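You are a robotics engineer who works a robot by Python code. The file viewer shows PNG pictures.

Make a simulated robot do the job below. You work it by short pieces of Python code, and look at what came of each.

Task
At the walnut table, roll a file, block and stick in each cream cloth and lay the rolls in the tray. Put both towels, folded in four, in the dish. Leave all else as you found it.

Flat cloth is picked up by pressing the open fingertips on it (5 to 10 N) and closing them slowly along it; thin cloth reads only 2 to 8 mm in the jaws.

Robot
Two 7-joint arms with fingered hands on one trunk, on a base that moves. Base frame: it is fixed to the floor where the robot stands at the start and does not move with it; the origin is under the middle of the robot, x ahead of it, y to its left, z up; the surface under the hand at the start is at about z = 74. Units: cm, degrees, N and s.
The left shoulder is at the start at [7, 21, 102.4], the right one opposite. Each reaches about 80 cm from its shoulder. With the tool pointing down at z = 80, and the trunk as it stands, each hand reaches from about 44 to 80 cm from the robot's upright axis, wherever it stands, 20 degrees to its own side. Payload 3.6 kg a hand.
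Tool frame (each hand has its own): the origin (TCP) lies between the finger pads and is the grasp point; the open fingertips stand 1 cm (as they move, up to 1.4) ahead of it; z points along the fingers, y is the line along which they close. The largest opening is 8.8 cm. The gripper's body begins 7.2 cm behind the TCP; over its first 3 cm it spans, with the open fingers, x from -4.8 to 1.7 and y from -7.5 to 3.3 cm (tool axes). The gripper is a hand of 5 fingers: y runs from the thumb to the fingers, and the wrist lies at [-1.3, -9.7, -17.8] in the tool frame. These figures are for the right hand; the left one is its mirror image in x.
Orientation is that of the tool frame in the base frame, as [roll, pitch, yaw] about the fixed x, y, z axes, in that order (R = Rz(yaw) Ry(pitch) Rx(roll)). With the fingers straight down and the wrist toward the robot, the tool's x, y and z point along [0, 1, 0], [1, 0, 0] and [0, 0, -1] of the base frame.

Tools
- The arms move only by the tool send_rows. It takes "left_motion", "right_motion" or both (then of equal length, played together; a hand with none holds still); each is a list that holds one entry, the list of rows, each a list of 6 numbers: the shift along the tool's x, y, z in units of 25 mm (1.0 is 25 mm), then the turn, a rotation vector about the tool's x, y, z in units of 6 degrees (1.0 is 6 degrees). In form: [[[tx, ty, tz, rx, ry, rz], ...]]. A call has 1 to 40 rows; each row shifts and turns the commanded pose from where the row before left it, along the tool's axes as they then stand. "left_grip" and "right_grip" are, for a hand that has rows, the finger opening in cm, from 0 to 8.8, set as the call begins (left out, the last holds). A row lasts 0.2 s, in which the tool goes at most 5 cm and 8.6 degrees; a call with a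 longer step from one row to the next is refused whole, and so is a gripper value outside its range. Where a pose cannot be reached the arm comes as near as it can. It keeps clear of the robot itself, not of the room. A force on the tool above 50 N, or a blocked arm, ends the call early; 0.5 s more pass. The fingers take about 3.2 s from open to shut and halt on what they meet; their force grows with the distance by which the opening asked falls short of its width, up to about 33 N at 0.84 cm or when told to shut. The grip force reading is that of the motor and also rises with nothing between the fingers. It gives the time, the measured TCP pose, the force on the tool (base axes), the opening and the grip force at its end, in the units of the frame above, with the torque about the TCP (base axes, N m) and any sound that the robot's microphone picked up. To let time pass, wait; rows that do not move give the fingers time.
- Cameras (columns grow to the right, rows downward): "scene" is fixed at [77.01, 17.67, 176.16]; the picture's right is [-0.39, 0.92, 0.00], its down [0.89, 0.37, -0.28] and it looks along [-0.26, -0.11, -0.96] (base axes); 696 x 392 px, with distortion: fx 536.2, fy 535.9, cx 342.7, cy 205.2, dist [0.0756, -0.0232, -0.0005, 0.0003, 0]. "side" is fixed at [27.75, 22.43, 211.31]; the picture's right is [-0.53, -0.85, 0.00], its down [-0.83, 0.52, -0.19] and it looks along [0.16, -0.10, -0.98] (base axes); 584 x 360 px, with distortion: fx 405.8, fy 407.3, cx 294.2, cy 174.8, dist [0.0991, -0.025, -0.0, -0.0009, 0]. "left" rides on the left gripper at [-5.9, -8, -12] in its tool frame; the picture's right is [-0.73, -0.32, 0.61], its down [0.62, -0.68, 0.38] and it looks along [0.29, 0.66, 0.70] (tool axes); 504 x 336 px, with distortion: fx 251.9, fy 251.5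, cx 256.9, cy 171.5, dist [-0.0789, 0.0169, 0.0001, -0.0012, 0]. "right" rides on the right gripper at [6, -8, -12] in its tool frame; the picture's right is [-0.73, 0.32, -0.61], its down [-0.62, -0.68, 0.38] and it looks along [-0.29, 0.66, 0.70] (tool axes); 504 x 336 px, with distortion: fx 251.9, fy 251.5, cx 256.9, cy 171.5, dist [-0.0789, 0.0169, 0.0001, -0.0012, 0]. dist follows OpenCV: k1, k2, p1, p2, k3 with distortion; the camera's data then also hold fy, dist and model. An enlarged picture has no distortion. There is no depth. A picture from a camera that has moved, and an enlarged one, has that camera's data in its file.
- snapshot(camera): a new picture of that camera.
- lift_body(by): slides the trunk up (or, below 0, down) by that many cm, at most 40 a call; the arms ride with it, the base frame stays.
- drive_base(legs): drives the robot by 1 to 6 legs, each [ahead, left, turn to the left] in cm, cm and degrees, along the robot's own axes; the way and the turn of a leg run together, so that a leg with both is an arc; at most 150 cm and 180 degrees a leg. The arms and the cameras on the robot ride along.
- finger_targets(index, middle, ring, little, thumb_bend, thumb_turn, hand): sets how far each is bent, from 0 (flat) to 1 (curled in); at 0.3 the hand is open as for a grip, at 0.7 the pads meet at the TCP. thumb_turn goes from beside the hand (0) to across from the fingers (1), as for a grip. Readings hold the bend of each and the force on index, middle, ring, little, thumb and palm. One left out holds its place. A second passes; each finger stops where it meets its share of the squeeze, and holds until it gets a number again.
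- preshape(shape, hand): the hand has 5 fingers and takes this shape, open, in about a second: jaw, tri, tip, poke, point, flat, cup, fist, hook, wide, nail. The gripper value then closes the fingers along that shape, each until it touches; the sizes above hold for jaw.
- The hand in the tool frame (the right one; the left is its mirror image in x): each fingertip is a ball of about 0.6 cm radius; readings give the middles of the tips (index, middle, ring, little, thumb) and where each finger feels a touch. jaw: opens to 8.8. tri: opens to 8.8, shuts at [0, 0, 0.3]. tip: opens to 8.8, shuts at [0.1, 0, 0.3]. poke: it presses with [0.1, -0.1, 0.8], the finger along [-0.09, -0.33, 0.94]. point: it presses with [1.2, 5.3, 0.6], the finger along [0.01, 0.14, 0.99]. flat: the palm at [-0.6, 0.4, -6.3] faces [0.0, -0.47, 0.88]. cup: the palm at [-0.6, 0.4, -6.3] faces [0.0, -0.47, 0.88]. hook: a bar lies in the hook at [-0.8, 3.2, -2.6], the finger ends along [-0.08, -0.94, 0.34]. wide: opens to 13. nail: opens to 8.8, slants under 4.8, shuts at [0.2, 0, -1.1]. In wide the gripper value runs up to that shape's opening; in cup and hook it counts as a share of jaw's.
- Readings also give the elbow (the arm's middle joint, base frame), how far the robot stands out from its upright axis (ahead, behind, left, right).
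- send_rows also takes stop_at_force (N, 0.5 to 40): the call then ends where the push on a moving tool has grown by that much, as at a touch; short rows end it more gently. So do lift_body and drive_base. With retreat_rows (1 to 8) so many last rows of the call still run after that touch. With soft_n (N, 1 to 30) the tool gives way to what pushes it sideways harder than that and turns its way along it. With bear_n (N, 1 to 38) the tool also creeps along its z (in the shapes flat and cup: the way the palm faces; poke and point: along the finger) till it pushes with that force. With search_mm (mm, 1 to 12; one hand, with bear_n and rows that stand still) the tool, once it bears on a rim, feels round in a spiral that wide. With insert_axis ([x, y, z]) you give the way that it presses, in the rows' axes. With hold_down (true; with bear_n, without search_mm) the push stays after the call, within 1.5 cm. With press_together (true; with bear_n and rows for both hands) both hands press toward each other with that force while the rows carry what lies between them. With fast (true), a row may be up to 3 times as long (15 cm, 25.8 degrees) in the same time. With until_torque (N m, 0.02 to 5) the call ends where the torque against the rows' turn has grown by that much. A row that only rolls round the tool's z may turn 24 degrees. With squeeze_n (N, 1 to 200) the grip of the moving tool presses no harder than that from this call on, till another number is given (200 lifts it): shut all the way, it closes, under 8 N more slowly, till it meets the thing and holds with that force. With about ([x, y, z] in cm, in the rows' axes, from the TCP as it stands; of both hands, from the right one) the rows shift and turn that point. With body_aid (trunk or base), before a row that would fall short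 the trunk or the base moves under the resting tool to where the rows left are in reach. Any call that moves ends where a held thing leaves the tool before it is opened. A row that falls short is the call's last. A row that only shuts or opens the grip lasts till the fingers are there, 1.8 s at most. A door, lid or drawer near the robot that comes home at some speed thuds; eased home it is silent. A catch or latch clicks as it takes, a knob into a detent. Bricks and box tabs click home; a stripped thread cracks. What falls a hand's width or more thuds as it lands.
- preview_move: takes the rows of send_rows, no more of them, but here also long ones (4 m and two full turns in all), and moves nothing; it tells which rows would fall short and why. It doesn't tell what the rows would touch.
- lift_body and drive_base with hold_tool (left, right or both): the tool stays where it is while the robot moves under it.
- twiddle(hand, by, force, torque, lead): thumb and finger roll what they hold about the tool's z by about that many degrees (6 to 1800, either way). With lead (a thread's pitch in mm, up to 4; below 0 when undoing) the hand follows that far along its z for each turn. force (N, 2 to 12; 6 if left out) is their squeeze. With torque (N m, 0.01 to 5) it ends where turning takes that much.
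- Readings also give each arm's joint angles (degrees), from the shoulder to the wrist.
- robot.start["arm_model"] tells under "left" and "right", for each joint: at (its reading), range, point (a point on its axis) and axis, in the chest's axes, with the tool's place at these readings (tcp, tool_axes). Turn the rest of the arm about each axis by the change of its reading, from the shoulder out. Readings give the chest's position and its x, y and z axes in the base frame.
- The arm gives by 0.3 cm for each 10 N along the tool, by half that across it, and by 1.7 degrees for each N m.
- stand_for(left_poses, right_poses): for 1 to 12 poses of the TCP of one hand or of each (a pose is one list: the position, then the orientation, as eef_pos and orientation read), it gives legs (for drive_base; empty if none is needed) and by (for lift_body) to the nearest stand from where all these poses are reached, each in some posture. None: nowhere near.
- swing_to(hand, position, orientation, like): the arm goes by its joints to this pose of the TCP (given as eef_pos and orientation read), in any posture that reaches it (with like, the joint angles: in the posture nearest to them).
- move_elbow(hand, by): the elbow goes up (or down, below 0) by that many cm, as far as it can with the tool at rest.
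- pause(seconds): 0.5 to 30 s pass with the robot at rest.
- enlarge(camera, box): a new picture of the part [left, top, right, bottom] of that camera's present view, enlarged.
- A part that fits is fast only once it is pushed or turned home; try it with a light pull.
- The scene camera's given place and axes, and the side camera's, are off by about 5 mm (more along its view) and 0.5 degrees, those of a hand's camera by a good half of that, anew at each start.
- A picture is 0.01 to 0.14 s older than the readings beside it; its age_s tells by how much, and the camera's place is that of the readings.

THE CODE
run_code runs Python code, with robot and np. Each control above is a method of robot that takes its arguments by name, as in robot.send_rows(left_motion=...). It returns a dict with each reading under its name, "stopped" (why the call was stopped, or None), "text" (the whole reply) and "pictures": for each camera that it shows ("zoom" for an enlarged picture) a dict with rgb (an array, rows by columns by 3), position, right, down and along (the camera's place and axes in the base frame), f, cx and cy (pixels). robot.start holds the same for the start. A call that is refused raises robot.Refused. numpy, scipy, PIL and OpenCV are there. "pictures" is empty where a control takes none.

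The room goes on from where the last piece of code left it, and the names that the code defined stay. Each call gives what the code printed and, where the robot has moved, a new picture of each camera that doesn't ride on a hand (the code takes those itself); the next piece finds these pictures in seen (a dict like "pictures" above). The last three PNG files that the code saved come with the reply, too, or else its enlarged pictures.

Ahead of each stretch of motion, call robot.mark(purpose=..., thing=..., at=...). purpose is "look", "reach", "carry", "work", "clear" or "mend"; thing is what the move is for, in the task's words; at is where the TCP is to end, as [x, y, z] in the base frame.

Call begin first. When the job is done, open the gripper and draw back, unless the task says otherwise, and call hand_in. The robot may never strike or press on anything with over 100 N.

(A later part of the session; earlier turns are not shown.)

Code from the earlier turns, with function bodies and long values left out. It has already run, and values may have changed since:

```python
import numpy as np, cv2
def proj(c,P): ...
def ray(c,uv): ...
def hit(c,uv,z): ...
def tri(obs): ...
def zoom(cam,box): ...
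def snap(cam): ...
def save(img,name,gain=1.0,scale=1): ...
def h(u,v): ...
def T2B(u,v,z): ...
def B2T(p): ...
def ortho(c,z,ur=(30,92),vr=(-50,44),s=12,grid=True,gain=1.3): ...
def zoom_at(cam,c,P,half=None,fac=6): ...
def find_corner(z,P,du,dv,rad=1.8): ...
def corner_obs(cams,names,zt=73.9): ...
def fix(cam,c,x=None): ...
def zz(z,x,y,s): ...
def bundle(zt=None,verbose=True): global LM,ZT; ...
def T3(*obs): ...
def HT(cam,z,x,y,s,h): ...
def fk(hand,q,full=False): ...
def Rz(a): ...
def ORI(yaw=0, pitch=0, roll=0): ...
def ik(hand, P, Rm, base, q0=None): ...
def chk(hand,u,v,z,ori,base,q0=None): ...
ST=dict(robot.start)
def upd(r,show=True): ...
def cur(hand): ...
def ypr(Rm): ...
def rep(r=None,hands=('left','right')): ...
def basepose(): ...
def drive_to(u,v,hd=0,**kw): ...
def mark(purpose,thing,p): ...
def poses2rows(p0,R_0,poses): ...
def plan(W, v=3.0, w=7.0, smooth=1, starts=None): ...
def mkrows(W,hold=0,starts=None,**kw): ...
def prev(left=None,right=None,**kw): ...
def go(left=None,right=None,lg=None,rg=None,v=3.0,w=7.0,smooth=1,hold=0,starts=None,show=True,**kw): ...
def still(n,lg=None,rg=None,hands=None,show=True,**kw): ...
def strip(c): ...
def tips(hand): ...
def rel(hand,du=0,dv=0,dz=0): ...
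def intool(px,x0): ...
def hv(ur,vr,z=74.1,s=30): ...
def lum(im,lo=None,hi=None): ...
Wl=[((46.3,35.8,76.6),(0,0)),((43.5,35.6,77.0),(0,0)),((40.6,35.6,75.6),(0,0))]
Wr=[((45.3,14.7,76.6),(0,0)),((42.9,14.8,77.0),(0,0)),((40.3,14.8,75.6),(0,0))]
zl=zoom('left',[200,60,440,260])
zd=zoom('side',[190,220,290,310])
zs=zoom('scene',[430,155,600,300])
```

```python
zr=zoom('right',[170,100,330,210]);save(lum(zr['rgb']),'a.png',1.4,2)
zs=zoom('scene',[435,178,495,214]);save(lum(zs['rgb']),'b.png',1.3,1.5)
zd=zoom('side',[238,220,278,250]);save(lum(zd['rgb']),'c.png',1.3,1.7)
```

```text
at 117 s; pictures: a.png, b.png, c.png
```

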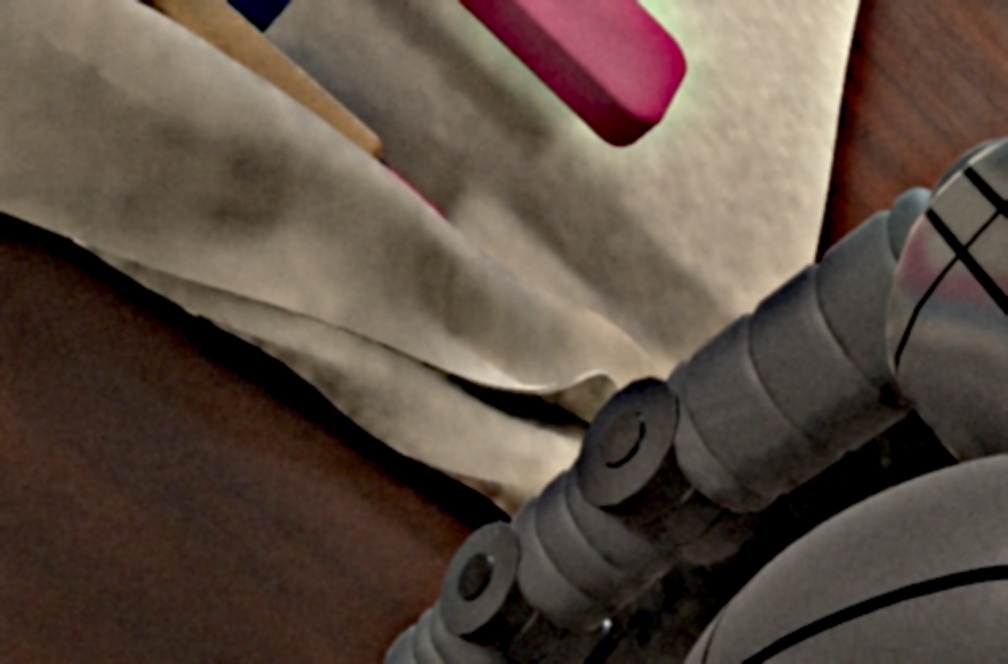

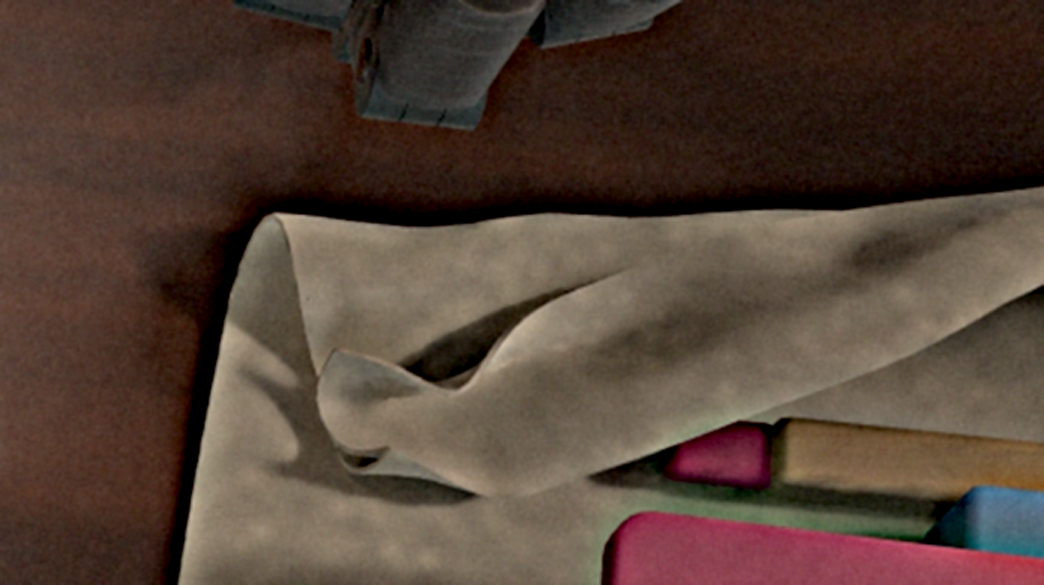

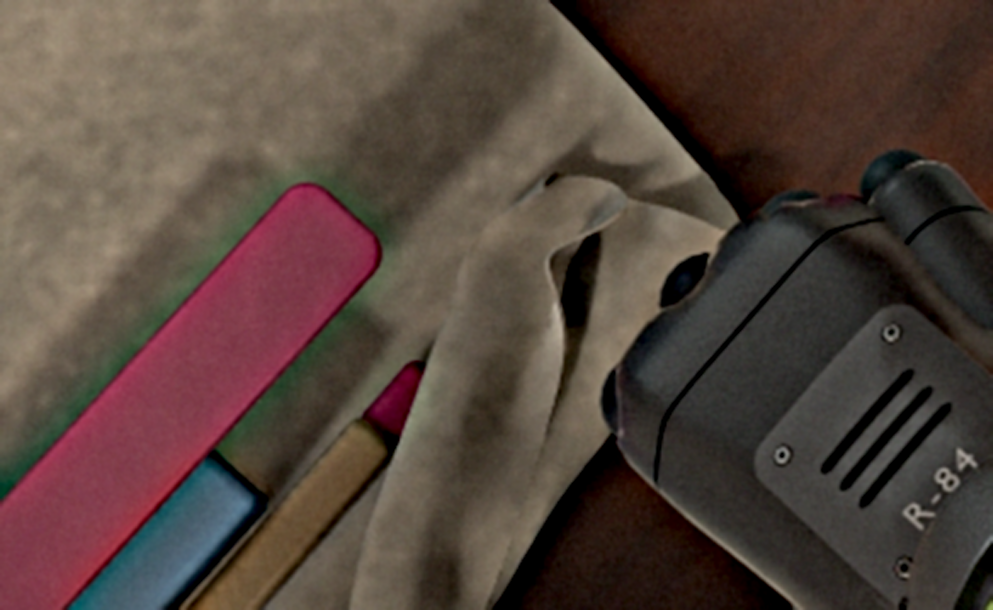

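```python
print(T3(('scene',zs,333,350,1.5),('side',zd,627,197,1.7)))
print(T3(('scene',zs,465,388,1.5),('side',zd,549,262,1.7)))
print(T3(('scene',zs,465,388,1.5),('right',zr,545,390,2)))
print(T3(('scene',zs,625,270,1.5),('right',zr,330,325,2)))
print(T3(('scene',zs,348,466,1.5),('side',zd,548,178,1.7)))
print(T3(('scene',zs,625,530,1.5),('side',zd,368,250,1.7),('right',zr,620,100,2)))
```

```text
(array([45.56, 13.63, 75.08]), [0.3, 0.4])
(array([45.82, 15.26, 74.99]), [1.0, 0.6])
(array([45.65, 15.43, 74.37]), [2.2, 1.7])
(array([44.01, 17.78, 74.29]), [28.2, 21.9])
(array([46.77, 14.15, 74.21]), [5.9, 4.0])
(array([47.98, 17.03, 76.74]), [8.2, 1.7, 7.8])
at 117 s; pictures: none, as the robot has not moved
```

```python
mark('mend','cream cloth',(46.3,14.8,75.2))
r=upd(robot.preshape(shape='jaw',hand='right'),False)
r=go(right=[((41.5,14.6,78.3),(0,2),0.6),((46.3,14.7,78.3),(0,4),0.8)],rg=2.4,hold=1)
r=go(right=[((46.3,14.8,75.2),(0,4),0.8)])
print(tips('right').round(2),ST['right_fingertips'])
cr=snap('right');save(lum(zoom('right',[170,120,330,280])['rgb']),'a.png',1.4,2)
```

```text
t 121.1 stopped: None
  right [46.25 14.71 78.3 ] [-0.1  4.2  0.2] F [-0.2 -0.6  0.3] open 2.55 gf 0.0 [0.1, 0.0, 0.0, 0.0, 0.1, 0.0] q [101, 15, -124, 113, 52, -66, 113]
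t 122.6 stopped: None
  right [46.28 14.81 75.29] [-0.1  4.1  0.2] F [ 0.8 -0.4  1. ] open 2.55 gf 0.0 [0.0, 0.0, 0.0, 0.0, 0.0, 0.1] q [98, 13, -126, 110, 48, -65, 115]
[[47.94 15.29 74.88]
 [48.1  13.92 74.84]
 [48.11 12.55 75.18]
 [48.32 11.29 76.19]
 [44.26 14.86 75.18]] [[0.49, 1.68, 0.29], [-0.88, 1.85, 0.32], [-2.25, 1.84, -0.01], [-3.51, 1.98, -1.03], [0.05, -2.01, 0.25]]
at 123 s; pictures: scene, side, a.png
```

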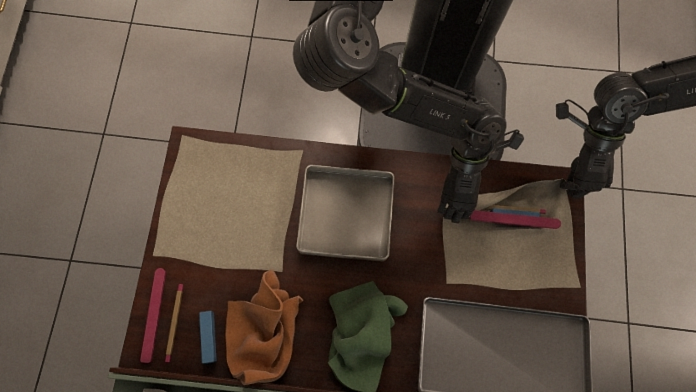

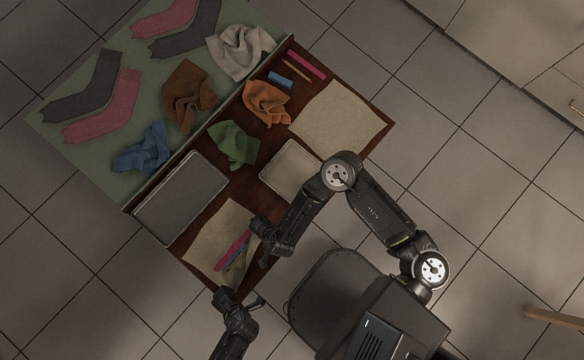

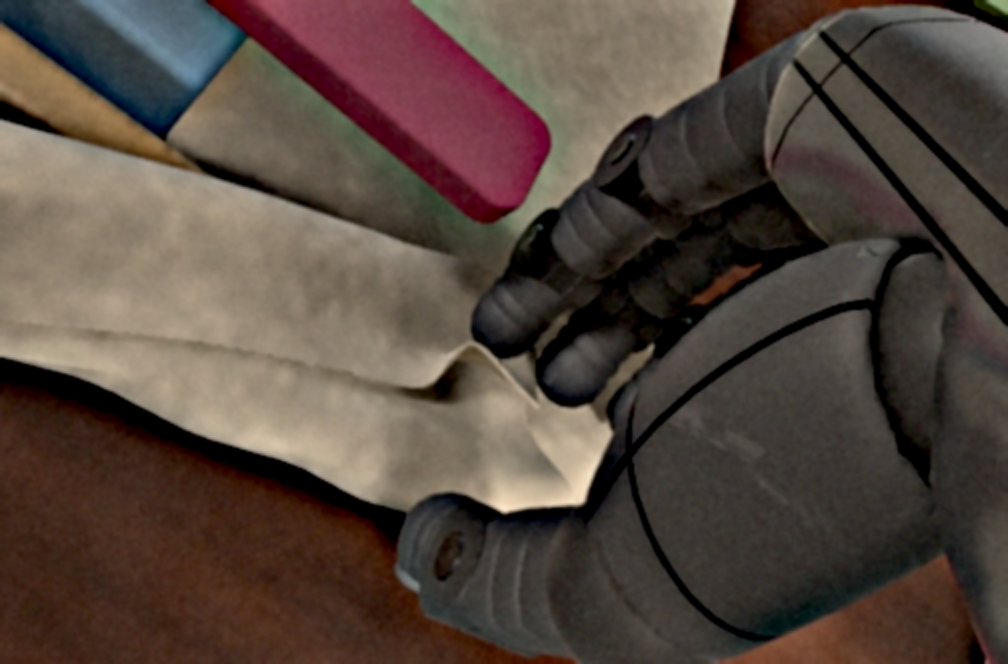

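```python
r=go(right=[((46.3,14.8,75.15),(0,4),0.2)],smooth=0,show=False)
r=still(7,rg=0,squeeze_n=7)
print(ST['right_fingertips'])
r=go(right=[((45.0,14.8,76.4),(0,2),0.6)],smooth=0)
cr=snap('right');save(lum(zoom('right',[130,100,330,280])['rgb']),'a.png',1.4,2)
save(lum(zoom('scene',[435,155,590,250])['rgb']),'c.png',1.2,1.7)
```

```text
t 125.3 stopped: None
  right [46.3  14.78 75.09] [-0.1  3.7 -0.3] F [0.5 0.4 2. ] open 0.93 gf 7.6 [0.0, 0.0, 0.0, 0.0, 0.0, 0.0] q [97, 13, -126, 110, 47, -65, 116]
[[0.49, 0.79, 0.22], [-0.89, 0.81, 0.27], [-2.31, 0.47, 0.08], [-3.57, 0.67, -1.0], [0.04, -0.42, 0.01]]
t 126.6 stopped: None
  right [45.03 14.78 76.34] [0.1 2.4 0. ] F [ 1.2  0.3 -0.9] open 0.89 gf 7.2 [0.1, 0.1, 0.1, 0.0, 0.0, 0.0] q [98, 14, -126, 114, 46, -68, 118]
at 127 s; pictures: scene, side, a.png, c.png
```

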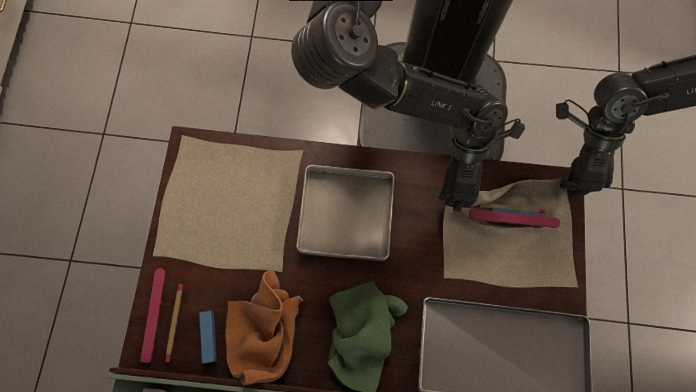

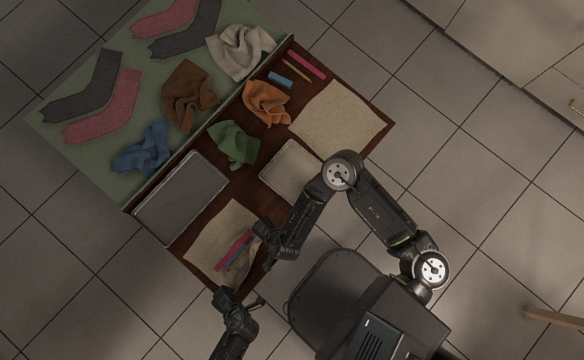

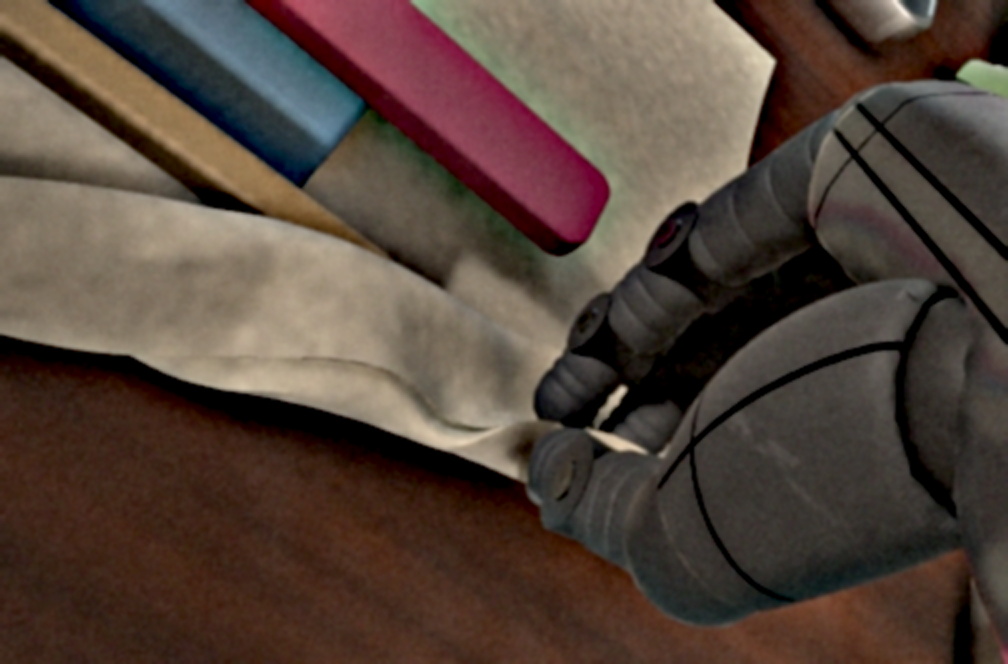

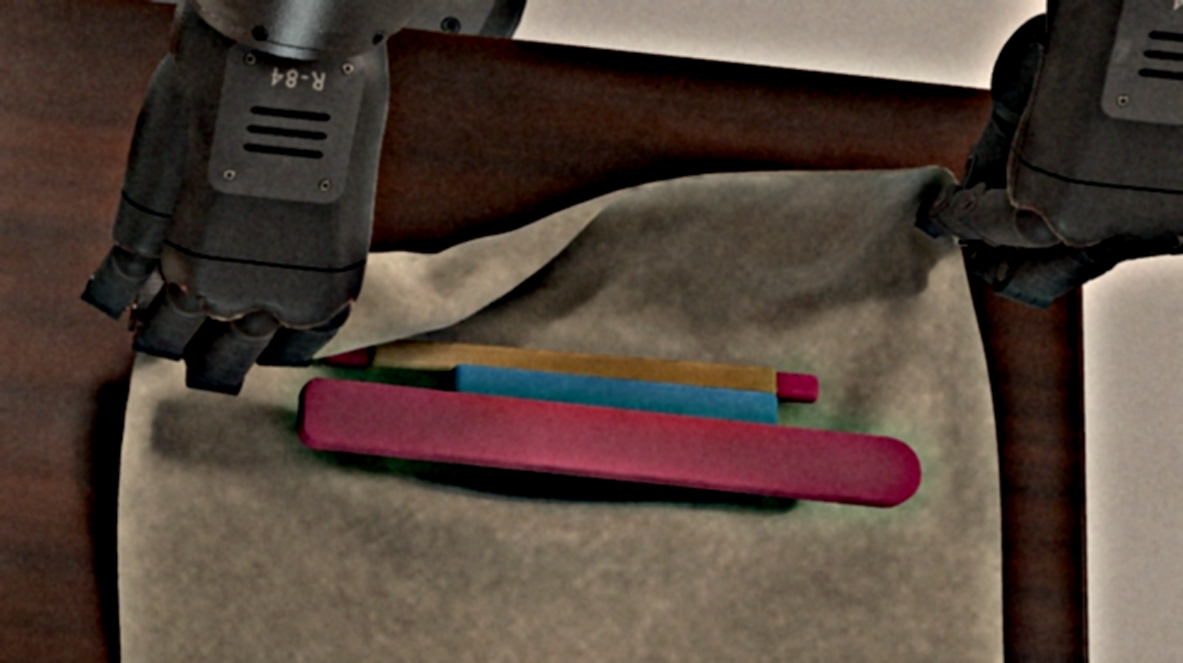

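```python
r=go(right=[((42.8,14.6,76.3),(0,0),0.6)],smooth=0)
cr=snap('right');save(lum(zoom('right',[60,40,330,280])['rgb']),'a.png',1.4,2)
zs=zoom('scene',[430,155,600,300]);save(lum(ortho(fix('scene',zs),74.4,ur=(34,66),vr=(8,42),s=24)),'c.png')
```

```text
t 127.9 stopped: None
  right [42.77 14.63 76.36] [ 0.  -0.2  0.2] F [ 1.   0.1 -0.3] open 0.89 gf 7.3 [0.0, 0.0, 0.0, 0.1, 0.0, 0.0] q [98, 13, -126, 120, 42, -74, 124]
at 128 s; pictures: scene, side, a.png, c.png
```

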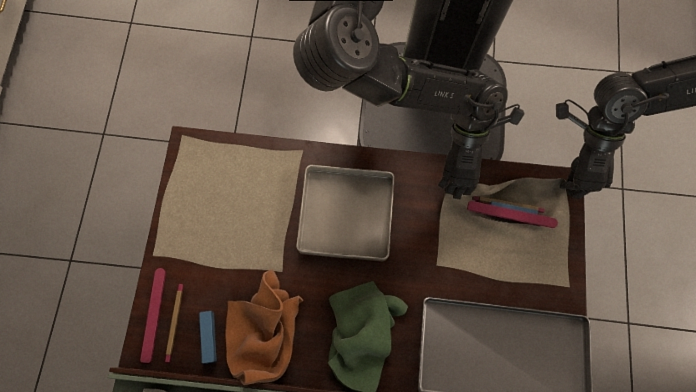

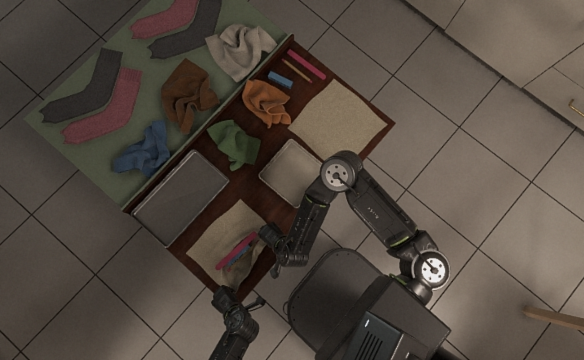

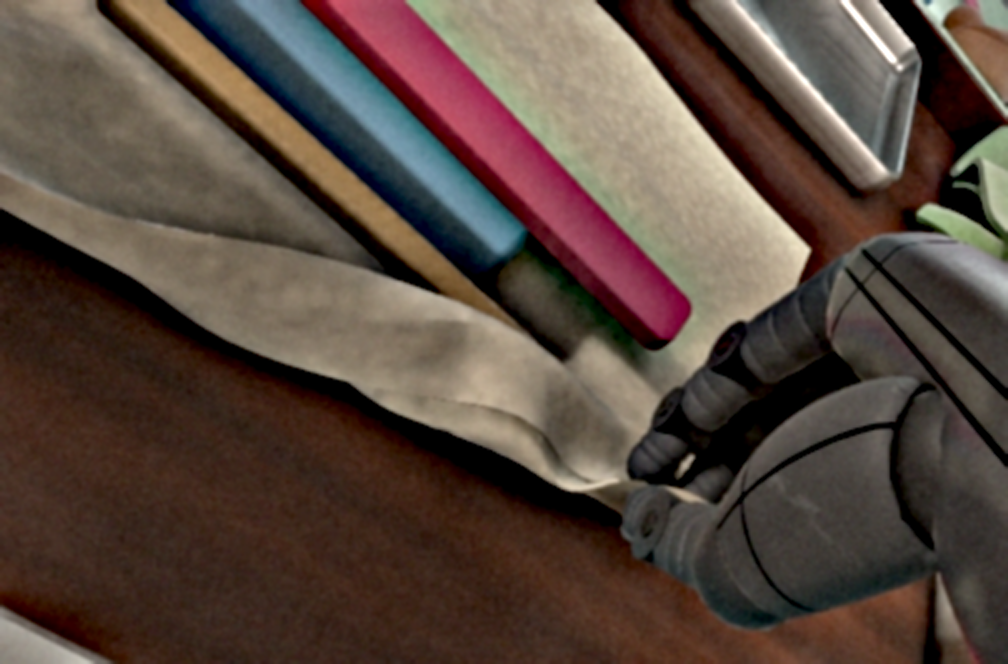

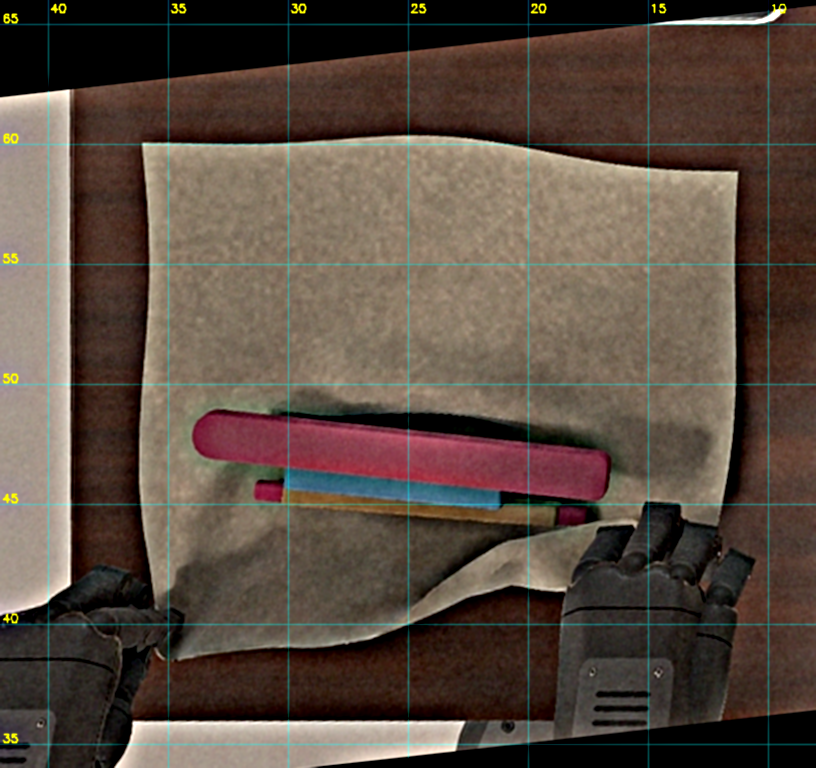

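```python
mark('mend','cream cloth',(42.6,35.5,75.5))
Wl=[((41.0,35.6,77.8),(0,0)),((42.6,35.5,75.6),(0,0))]
Wr=[((43.2,14.6,76.6),(0,0)),((43.6,14.6,76.4),(0,0))]
r=go(left=Wl,right=Wr,v=0.7)
r=go(left=[((42.0,35.5,75.6),(0,0),0.2)],right=[((42.6,14.6,76.2),(0,0),0.2)],lg=2.6,rg=2.8,smooth=0,hold=1,show=False)
r=go(left=[((41.5,35.5,79.5),(0,0),1.2)],right=[((42.2,14.3,79.5),(0,0),1.2)])
cl,cr=hv(0,0)
zs=zoom('scene',[430,155,600,300]);save(lum(ortho(fix('scene',zs),74.4,ur=(34,66),vr=(8,42),s=24)),'c.png')
save(np.hstack([lum(zoom('left',[200,80,440,290])['rgb']),lum(zoom('right',[80,80,320,290])['rgb'])]),'a.png',1.3,1.5)
```

```text
t 130.3 stopped: None
  left [42.56 35.47 75.57] [0.1 0.3 0.4] F [ 0.7 -0.6 -0.1] open 0.0 gf 7.5 [0.1, 0.1, 0.0, 0.1, 0.1, 0.0] q [81, 62, -114, 132, 25, -65, 91]
  right [43.62 14.67 76.37] [ 0.  -0.2  0.1] F [-0.1 -0.6 -0.6] open 0.89 gf 7.1 [0.0, 0.0, 0.0, 0.0, 0.1, 0.0] q [98, 13, -126, 118, 42, -72, 123]
t 133.7 stopped: None
  left [41.46 35.51 79.5 ] [-0.4  0.  -0.1] F [ 0.5 -0.7 -0.1] open 2.66 gf 0.1 [0.0, 0.0, 0.0, 0.0, 0.0, 0.1] q [86, 66, -111, 138, 31, -69, 88]
  right [42.16 14.34 79.5 ] [ 0.   0.5 -0.2] F [ 0.3 -0.5  0.1] open 2.66 gf 0.1 [0.1, 0.1, 0.0, 0.1, 0.1, 0.0] q [106, 13, -126, 124, 48, -71, 125]
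at 134 s; pictures: scene, side, h.png, c.png, a.png
```

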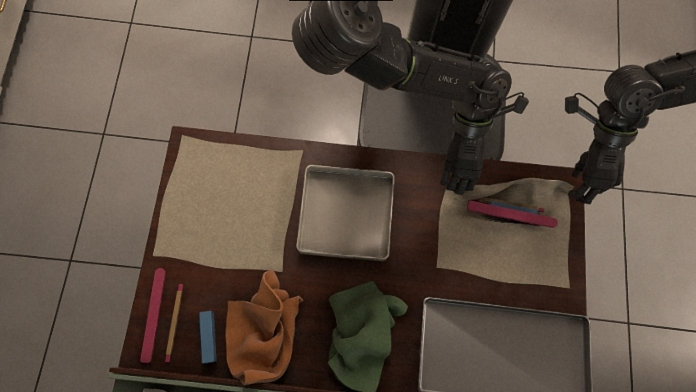

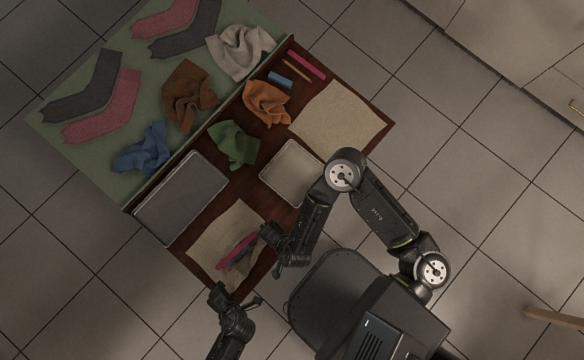

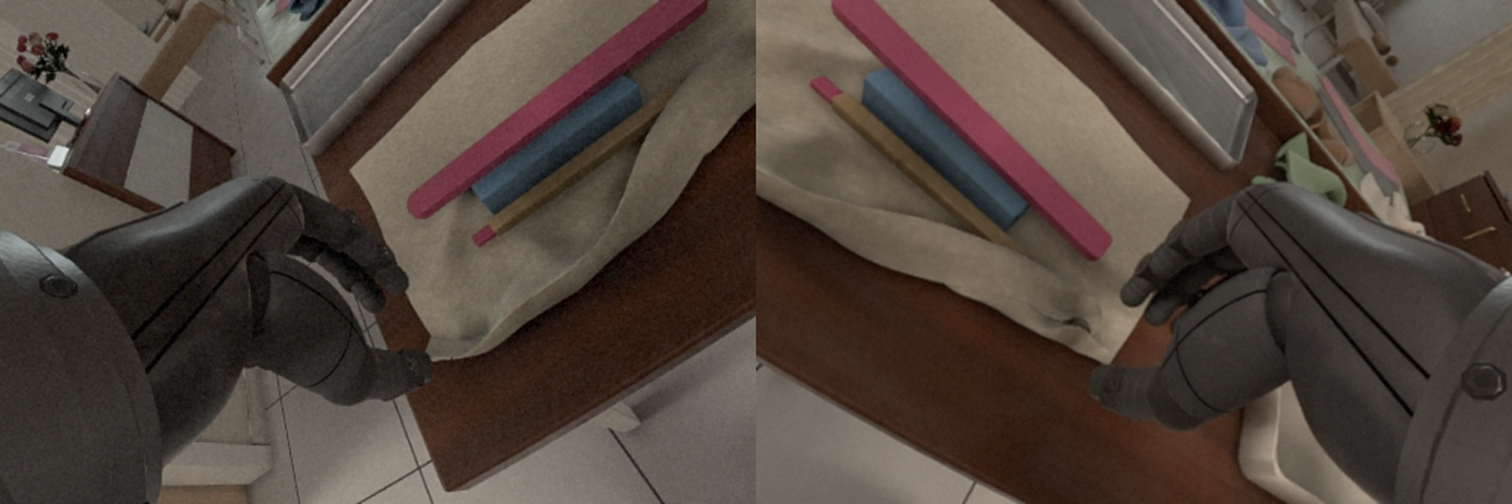

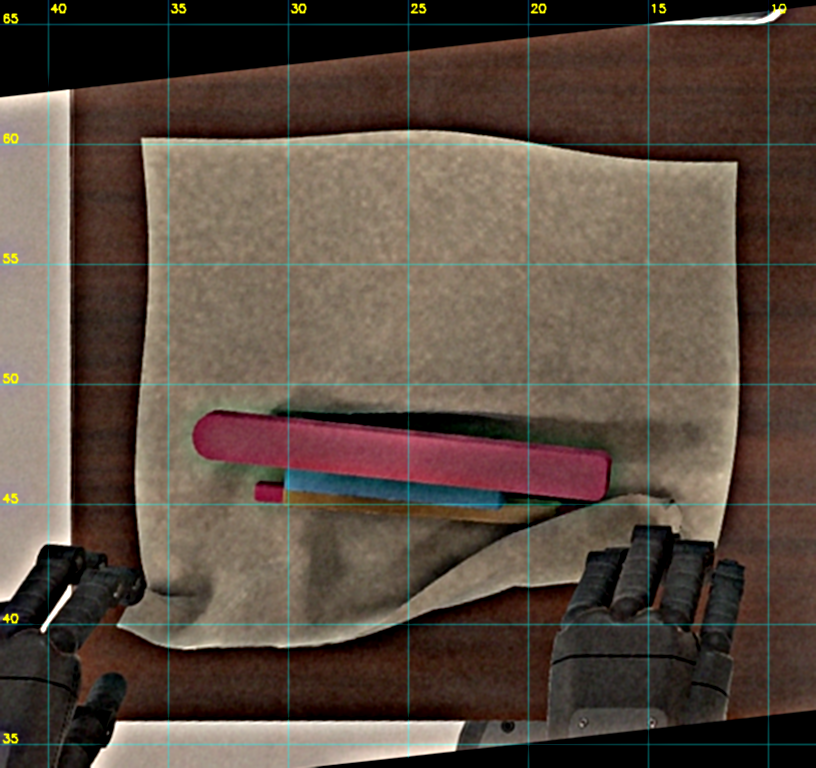

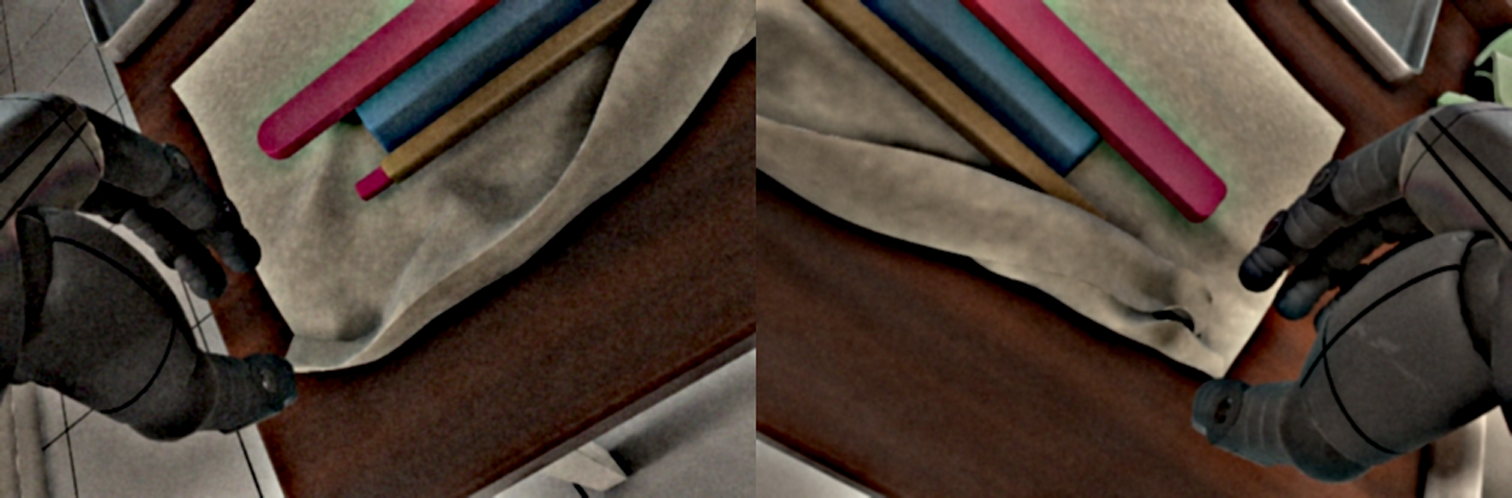

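```python
mark('mend','cream cloth',(43.5,14.5,75.05))
r=go(right=[((45.25,14.5,78.2),(0,0),1.0),((45.25,14.5,75.25),(0,0),0.8)],rg=1.4)
print(tips('right').round(2))
r=still(3,hands=['right'],bear_n=5)
save(lum(zoom('right',[170,120,330,280])['rgb']),'b.png',1.4,2)
p=cur('right')[0]
r=go(right=[(p+[-1.9,0,0],None,0.28)],rg=5.2,smooth=0,bear_n=5)
print(tips('right').round(2))
save(lum(zoom('right',[100,100,330,320])['rgb']),'a.png',1.4,2)
zs=zoom('scene',[430,155,600,300]);save(lum(ortho(fix('scene',zs),74.4,ur=(34,66),vr=(8,42),s=24)),'c.png')
```

```text
t 136.1 stopped: None
  right [45.25 14.43 75.33] [-0.  -0.   0.3] F [-0.  -0.5  0.3] open 1.44 gf 0.1 [0.0, 0.0, 0.0, 0.0, 0.1, 0.0] q [96, 13, -127, 114, 41, -69, 121]
[[46.57 14.86 75.04]
 [46.57 13.52 75.08]
 [46.62 12.17 75.23]
 [46.84 10.92 76.35]
 [43.89 14.44 75.05]]
t 136.9 stopped: None
  right [45.24 14.45 75.11] [ 0.  -0.1  0.3] F [-0.2 -0.3  5.1] open 1.44 gf 0.1 [0.0, 0.0, 0.1, 0.1, 0.1, 0.0] q [96, 13, -127, 114, 41, -69, 121]
t 139.0 stopped: None
  right [43.47 14.46 75.  ] [ 0.  -0.3  0.4] F [ 1.7 -0.2  4.3] open 5.18 gf 0.0 [0.1, 0.0, 0.0, 0.1, 0.4, 0.1] q [95, 13, -127, 117, 39, -72, 123]
[[46.71 15.05 74.71]
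 [46.81 13.53 74.67]
 [46.74 12.15 74.9 ]
 [46.84 10.85 76.  ]
 [40.21 14.52 74.82]]
at 139 s; pictures: scene, side, b.png, a.png, c.png
```

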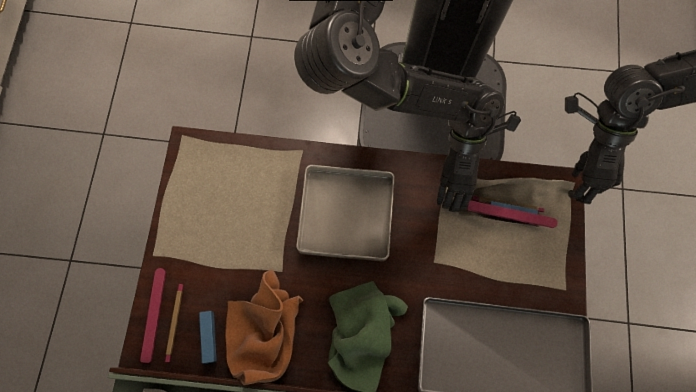

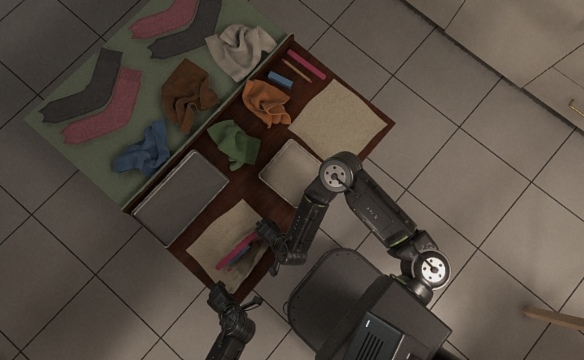

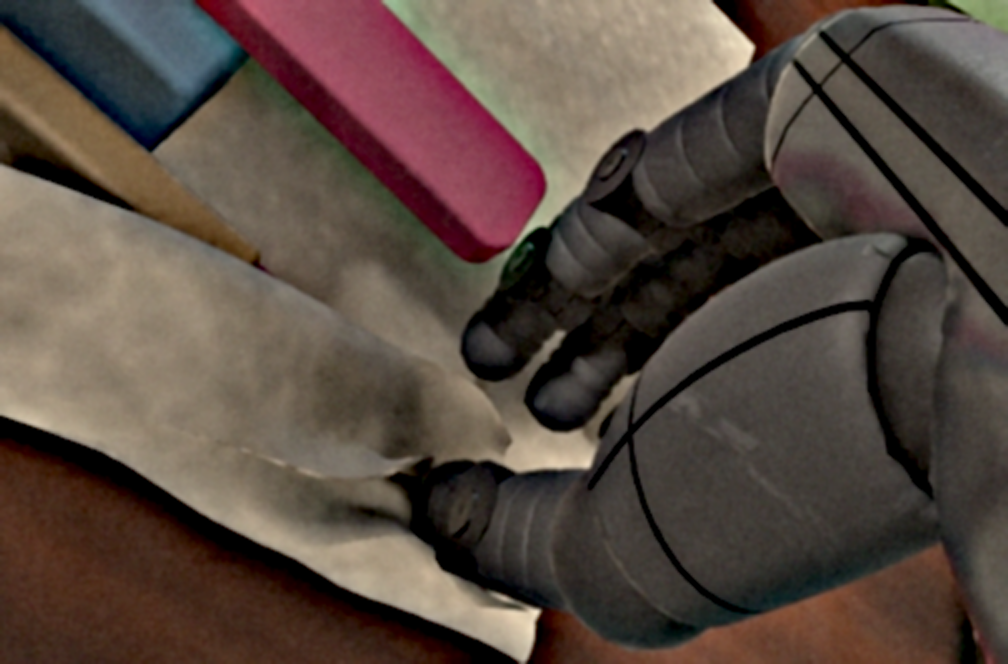

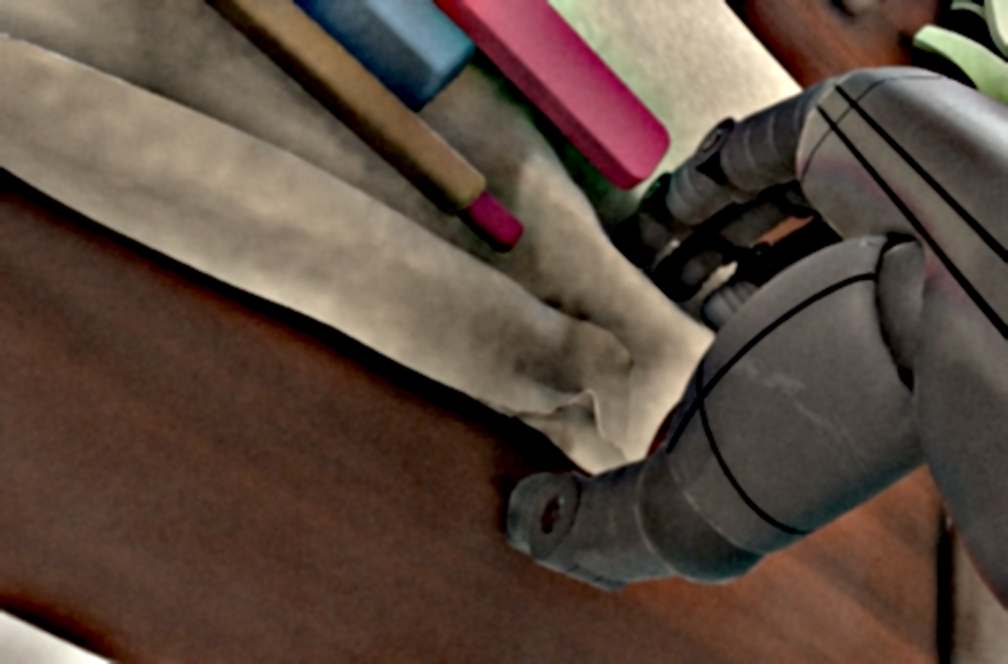

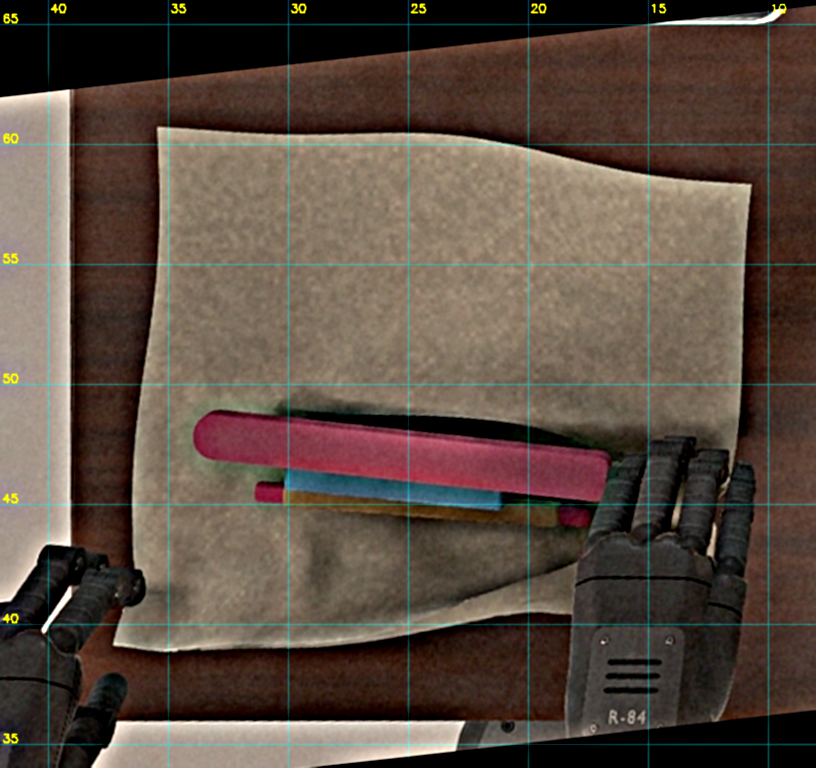

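```python
mark('mend','file, block and stick',(46.6,25,79.5))
Wr=[(rel('right',dz=4.5),None,1.3),((50,6,83),(45,0)),((56,4,84),(90,0))]
Wl=[((42,35,80.5),(0,0)),((44.5,30,80.5),(-3,0)),((46.6,25,80),(-5,0))]
r=go(left=Wl,right=Wr,lg=5.5,rg=None,w=8)
cl,cr=hv(0,0)
zl=zoom('left',[180,80,440,330]);save(zl,'a.png',1.4,2)
save(np.hstack([ortho(fix('left',zl),zz_,ur=(38,56),vr=(14,36),s=28) for zz_ in (74.9,76.2)]),'b.png')
```

```text
t 143.5 stopped: None
  left [46.6  24.93 79.98] [-5.1 -0.2 -0.3] F [ 0.8 -0.4  0.3] open 5.4 gf 0.0 [0.0, 0.0, 0.0, 0.0, 0.1, 0.1] q [85, 42, -107, 125, 36, -73, 91]
  right [55.93  3.99 83.75] [89.9 -0.3  0.1] F [ 0.2 -0.1  0.1] open 5.11 gf 0.0 [0.0, 0.0, 0.1, 0.0, 0.1, 0.0] q [91, 36, -104, 77, 128, -55, -65]
at 144 s; pictures: scene, side, h.png, a.png, b.png
```

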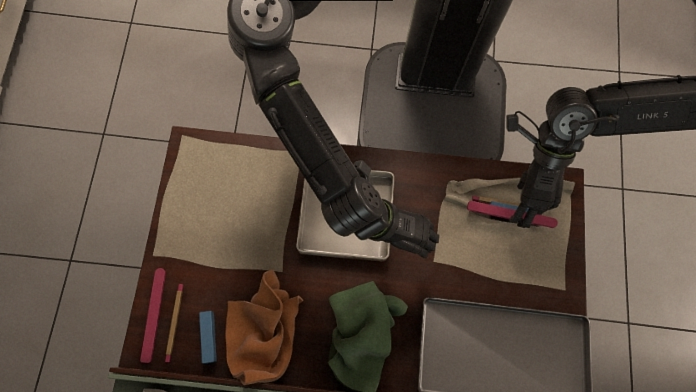

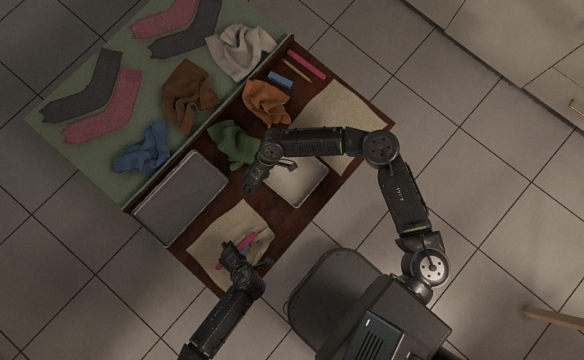

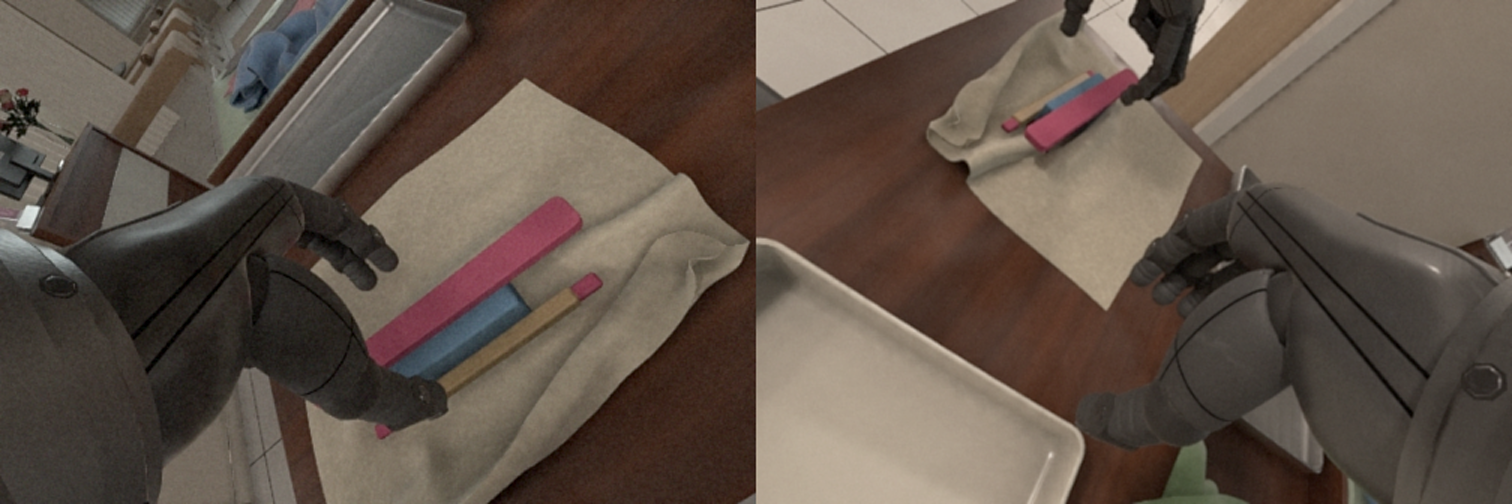

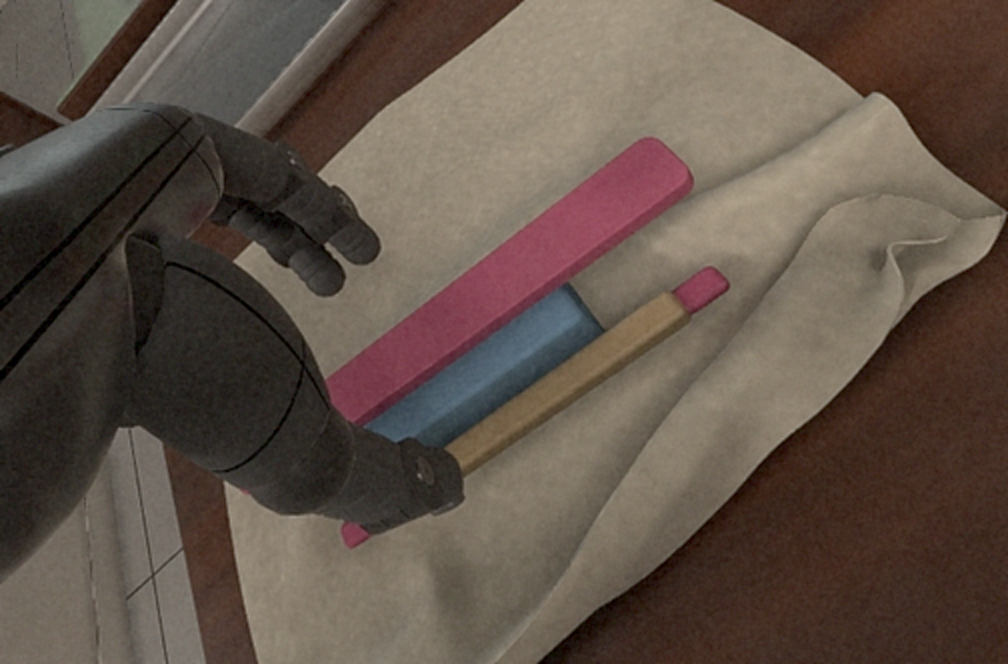

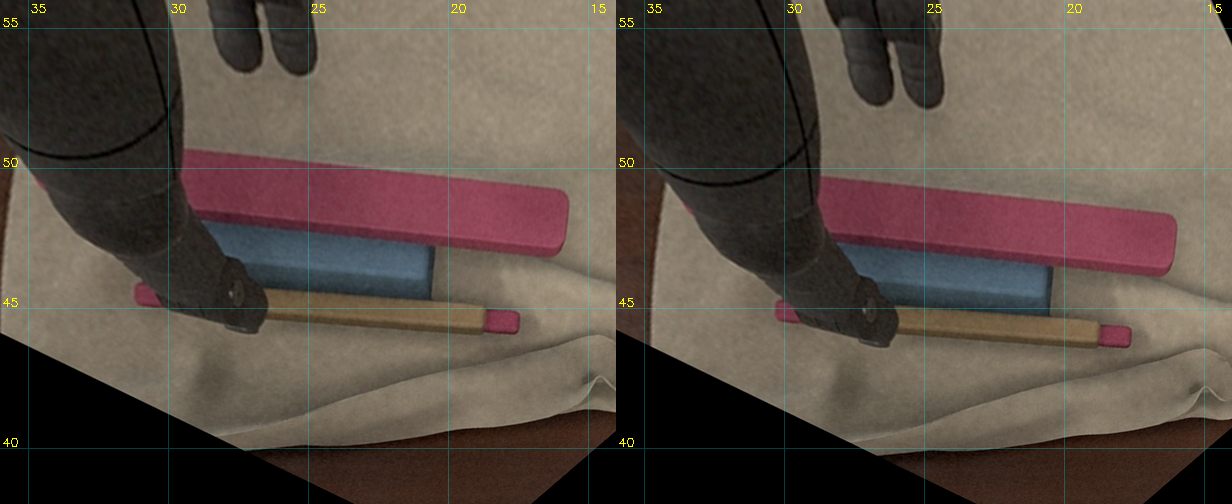

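```python
mark('mend','file, block and stick',(46.4,24.9,75.55))
r=go(left=[((46.6,24.9,78),(-4.5,-9),1.0),((46.45,24.9,75.6),(-4.5,-9),0.7)],lg=4.7)
print(tips('left').round(2))
r=still(6,lg=0,squeeze_n=6)
print(tips('left').round(2),r.get('left_touch'))
r=go(left=[(rel('left',dz=2.0),None,0.5)],smooth=0)
cl,cr=hv(0,0)
save(zoom('right',[120,10,290,130]),'a.png',1.4,2)
```

```text
t 146.2 stopped: None
  left [46.47 24.95 75.61] [-4.5 -8.7  0.2] F [0.7 0.4 0.3] open 4.66 gf 0.1 [0.0, 0.0, 0.0, 0.0, 0.1, 0.0] q [76, 41, -111, 124, 16, -74, 99]
[[49.32 24.02 75.76]
 [49.51 25.42 75.81]
 [45.37 27.16 80.05]
 [45.16 28.16 80.48]
 [43.56 25.25 74.76]]
t 152.3 stopped: None
  left [46.48 25.01 75.95] [-4.5 -8.7  0.2] F [0.8 0.5 8.5] open 2.44 gf 5.9 [2.6, 2.6, 0.1, 0.1, 7.1, 0.0] q [77, 42, -110, 124, 16, -74, 99]
[[48.18 24.16 75.96]
 [48.3  25.57 75.91]
 [45.58 27.2  81.34]
 [45.36 28.19 81.69]
 [44.86 25.1  75.5 ]] [[-0.69, 1.31, 0.28], [0.71, 1.42, 0.32], None, None, [0.12, -1.91, 0.87]]
t 153.6 stopped: None
  left [46.52 25.05 77.53] [-4.5 -8.7  0.2] F [ 1.2  0.1 -1. ] open 2.0 gf 6.2 [2.3, 2.4, 0.1, 0.0, 4.8, 0.0] q [79, 42, -110, 126, 19, -74, 98]
at 154 s; pictures: scene, side, h.png, a.png
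```

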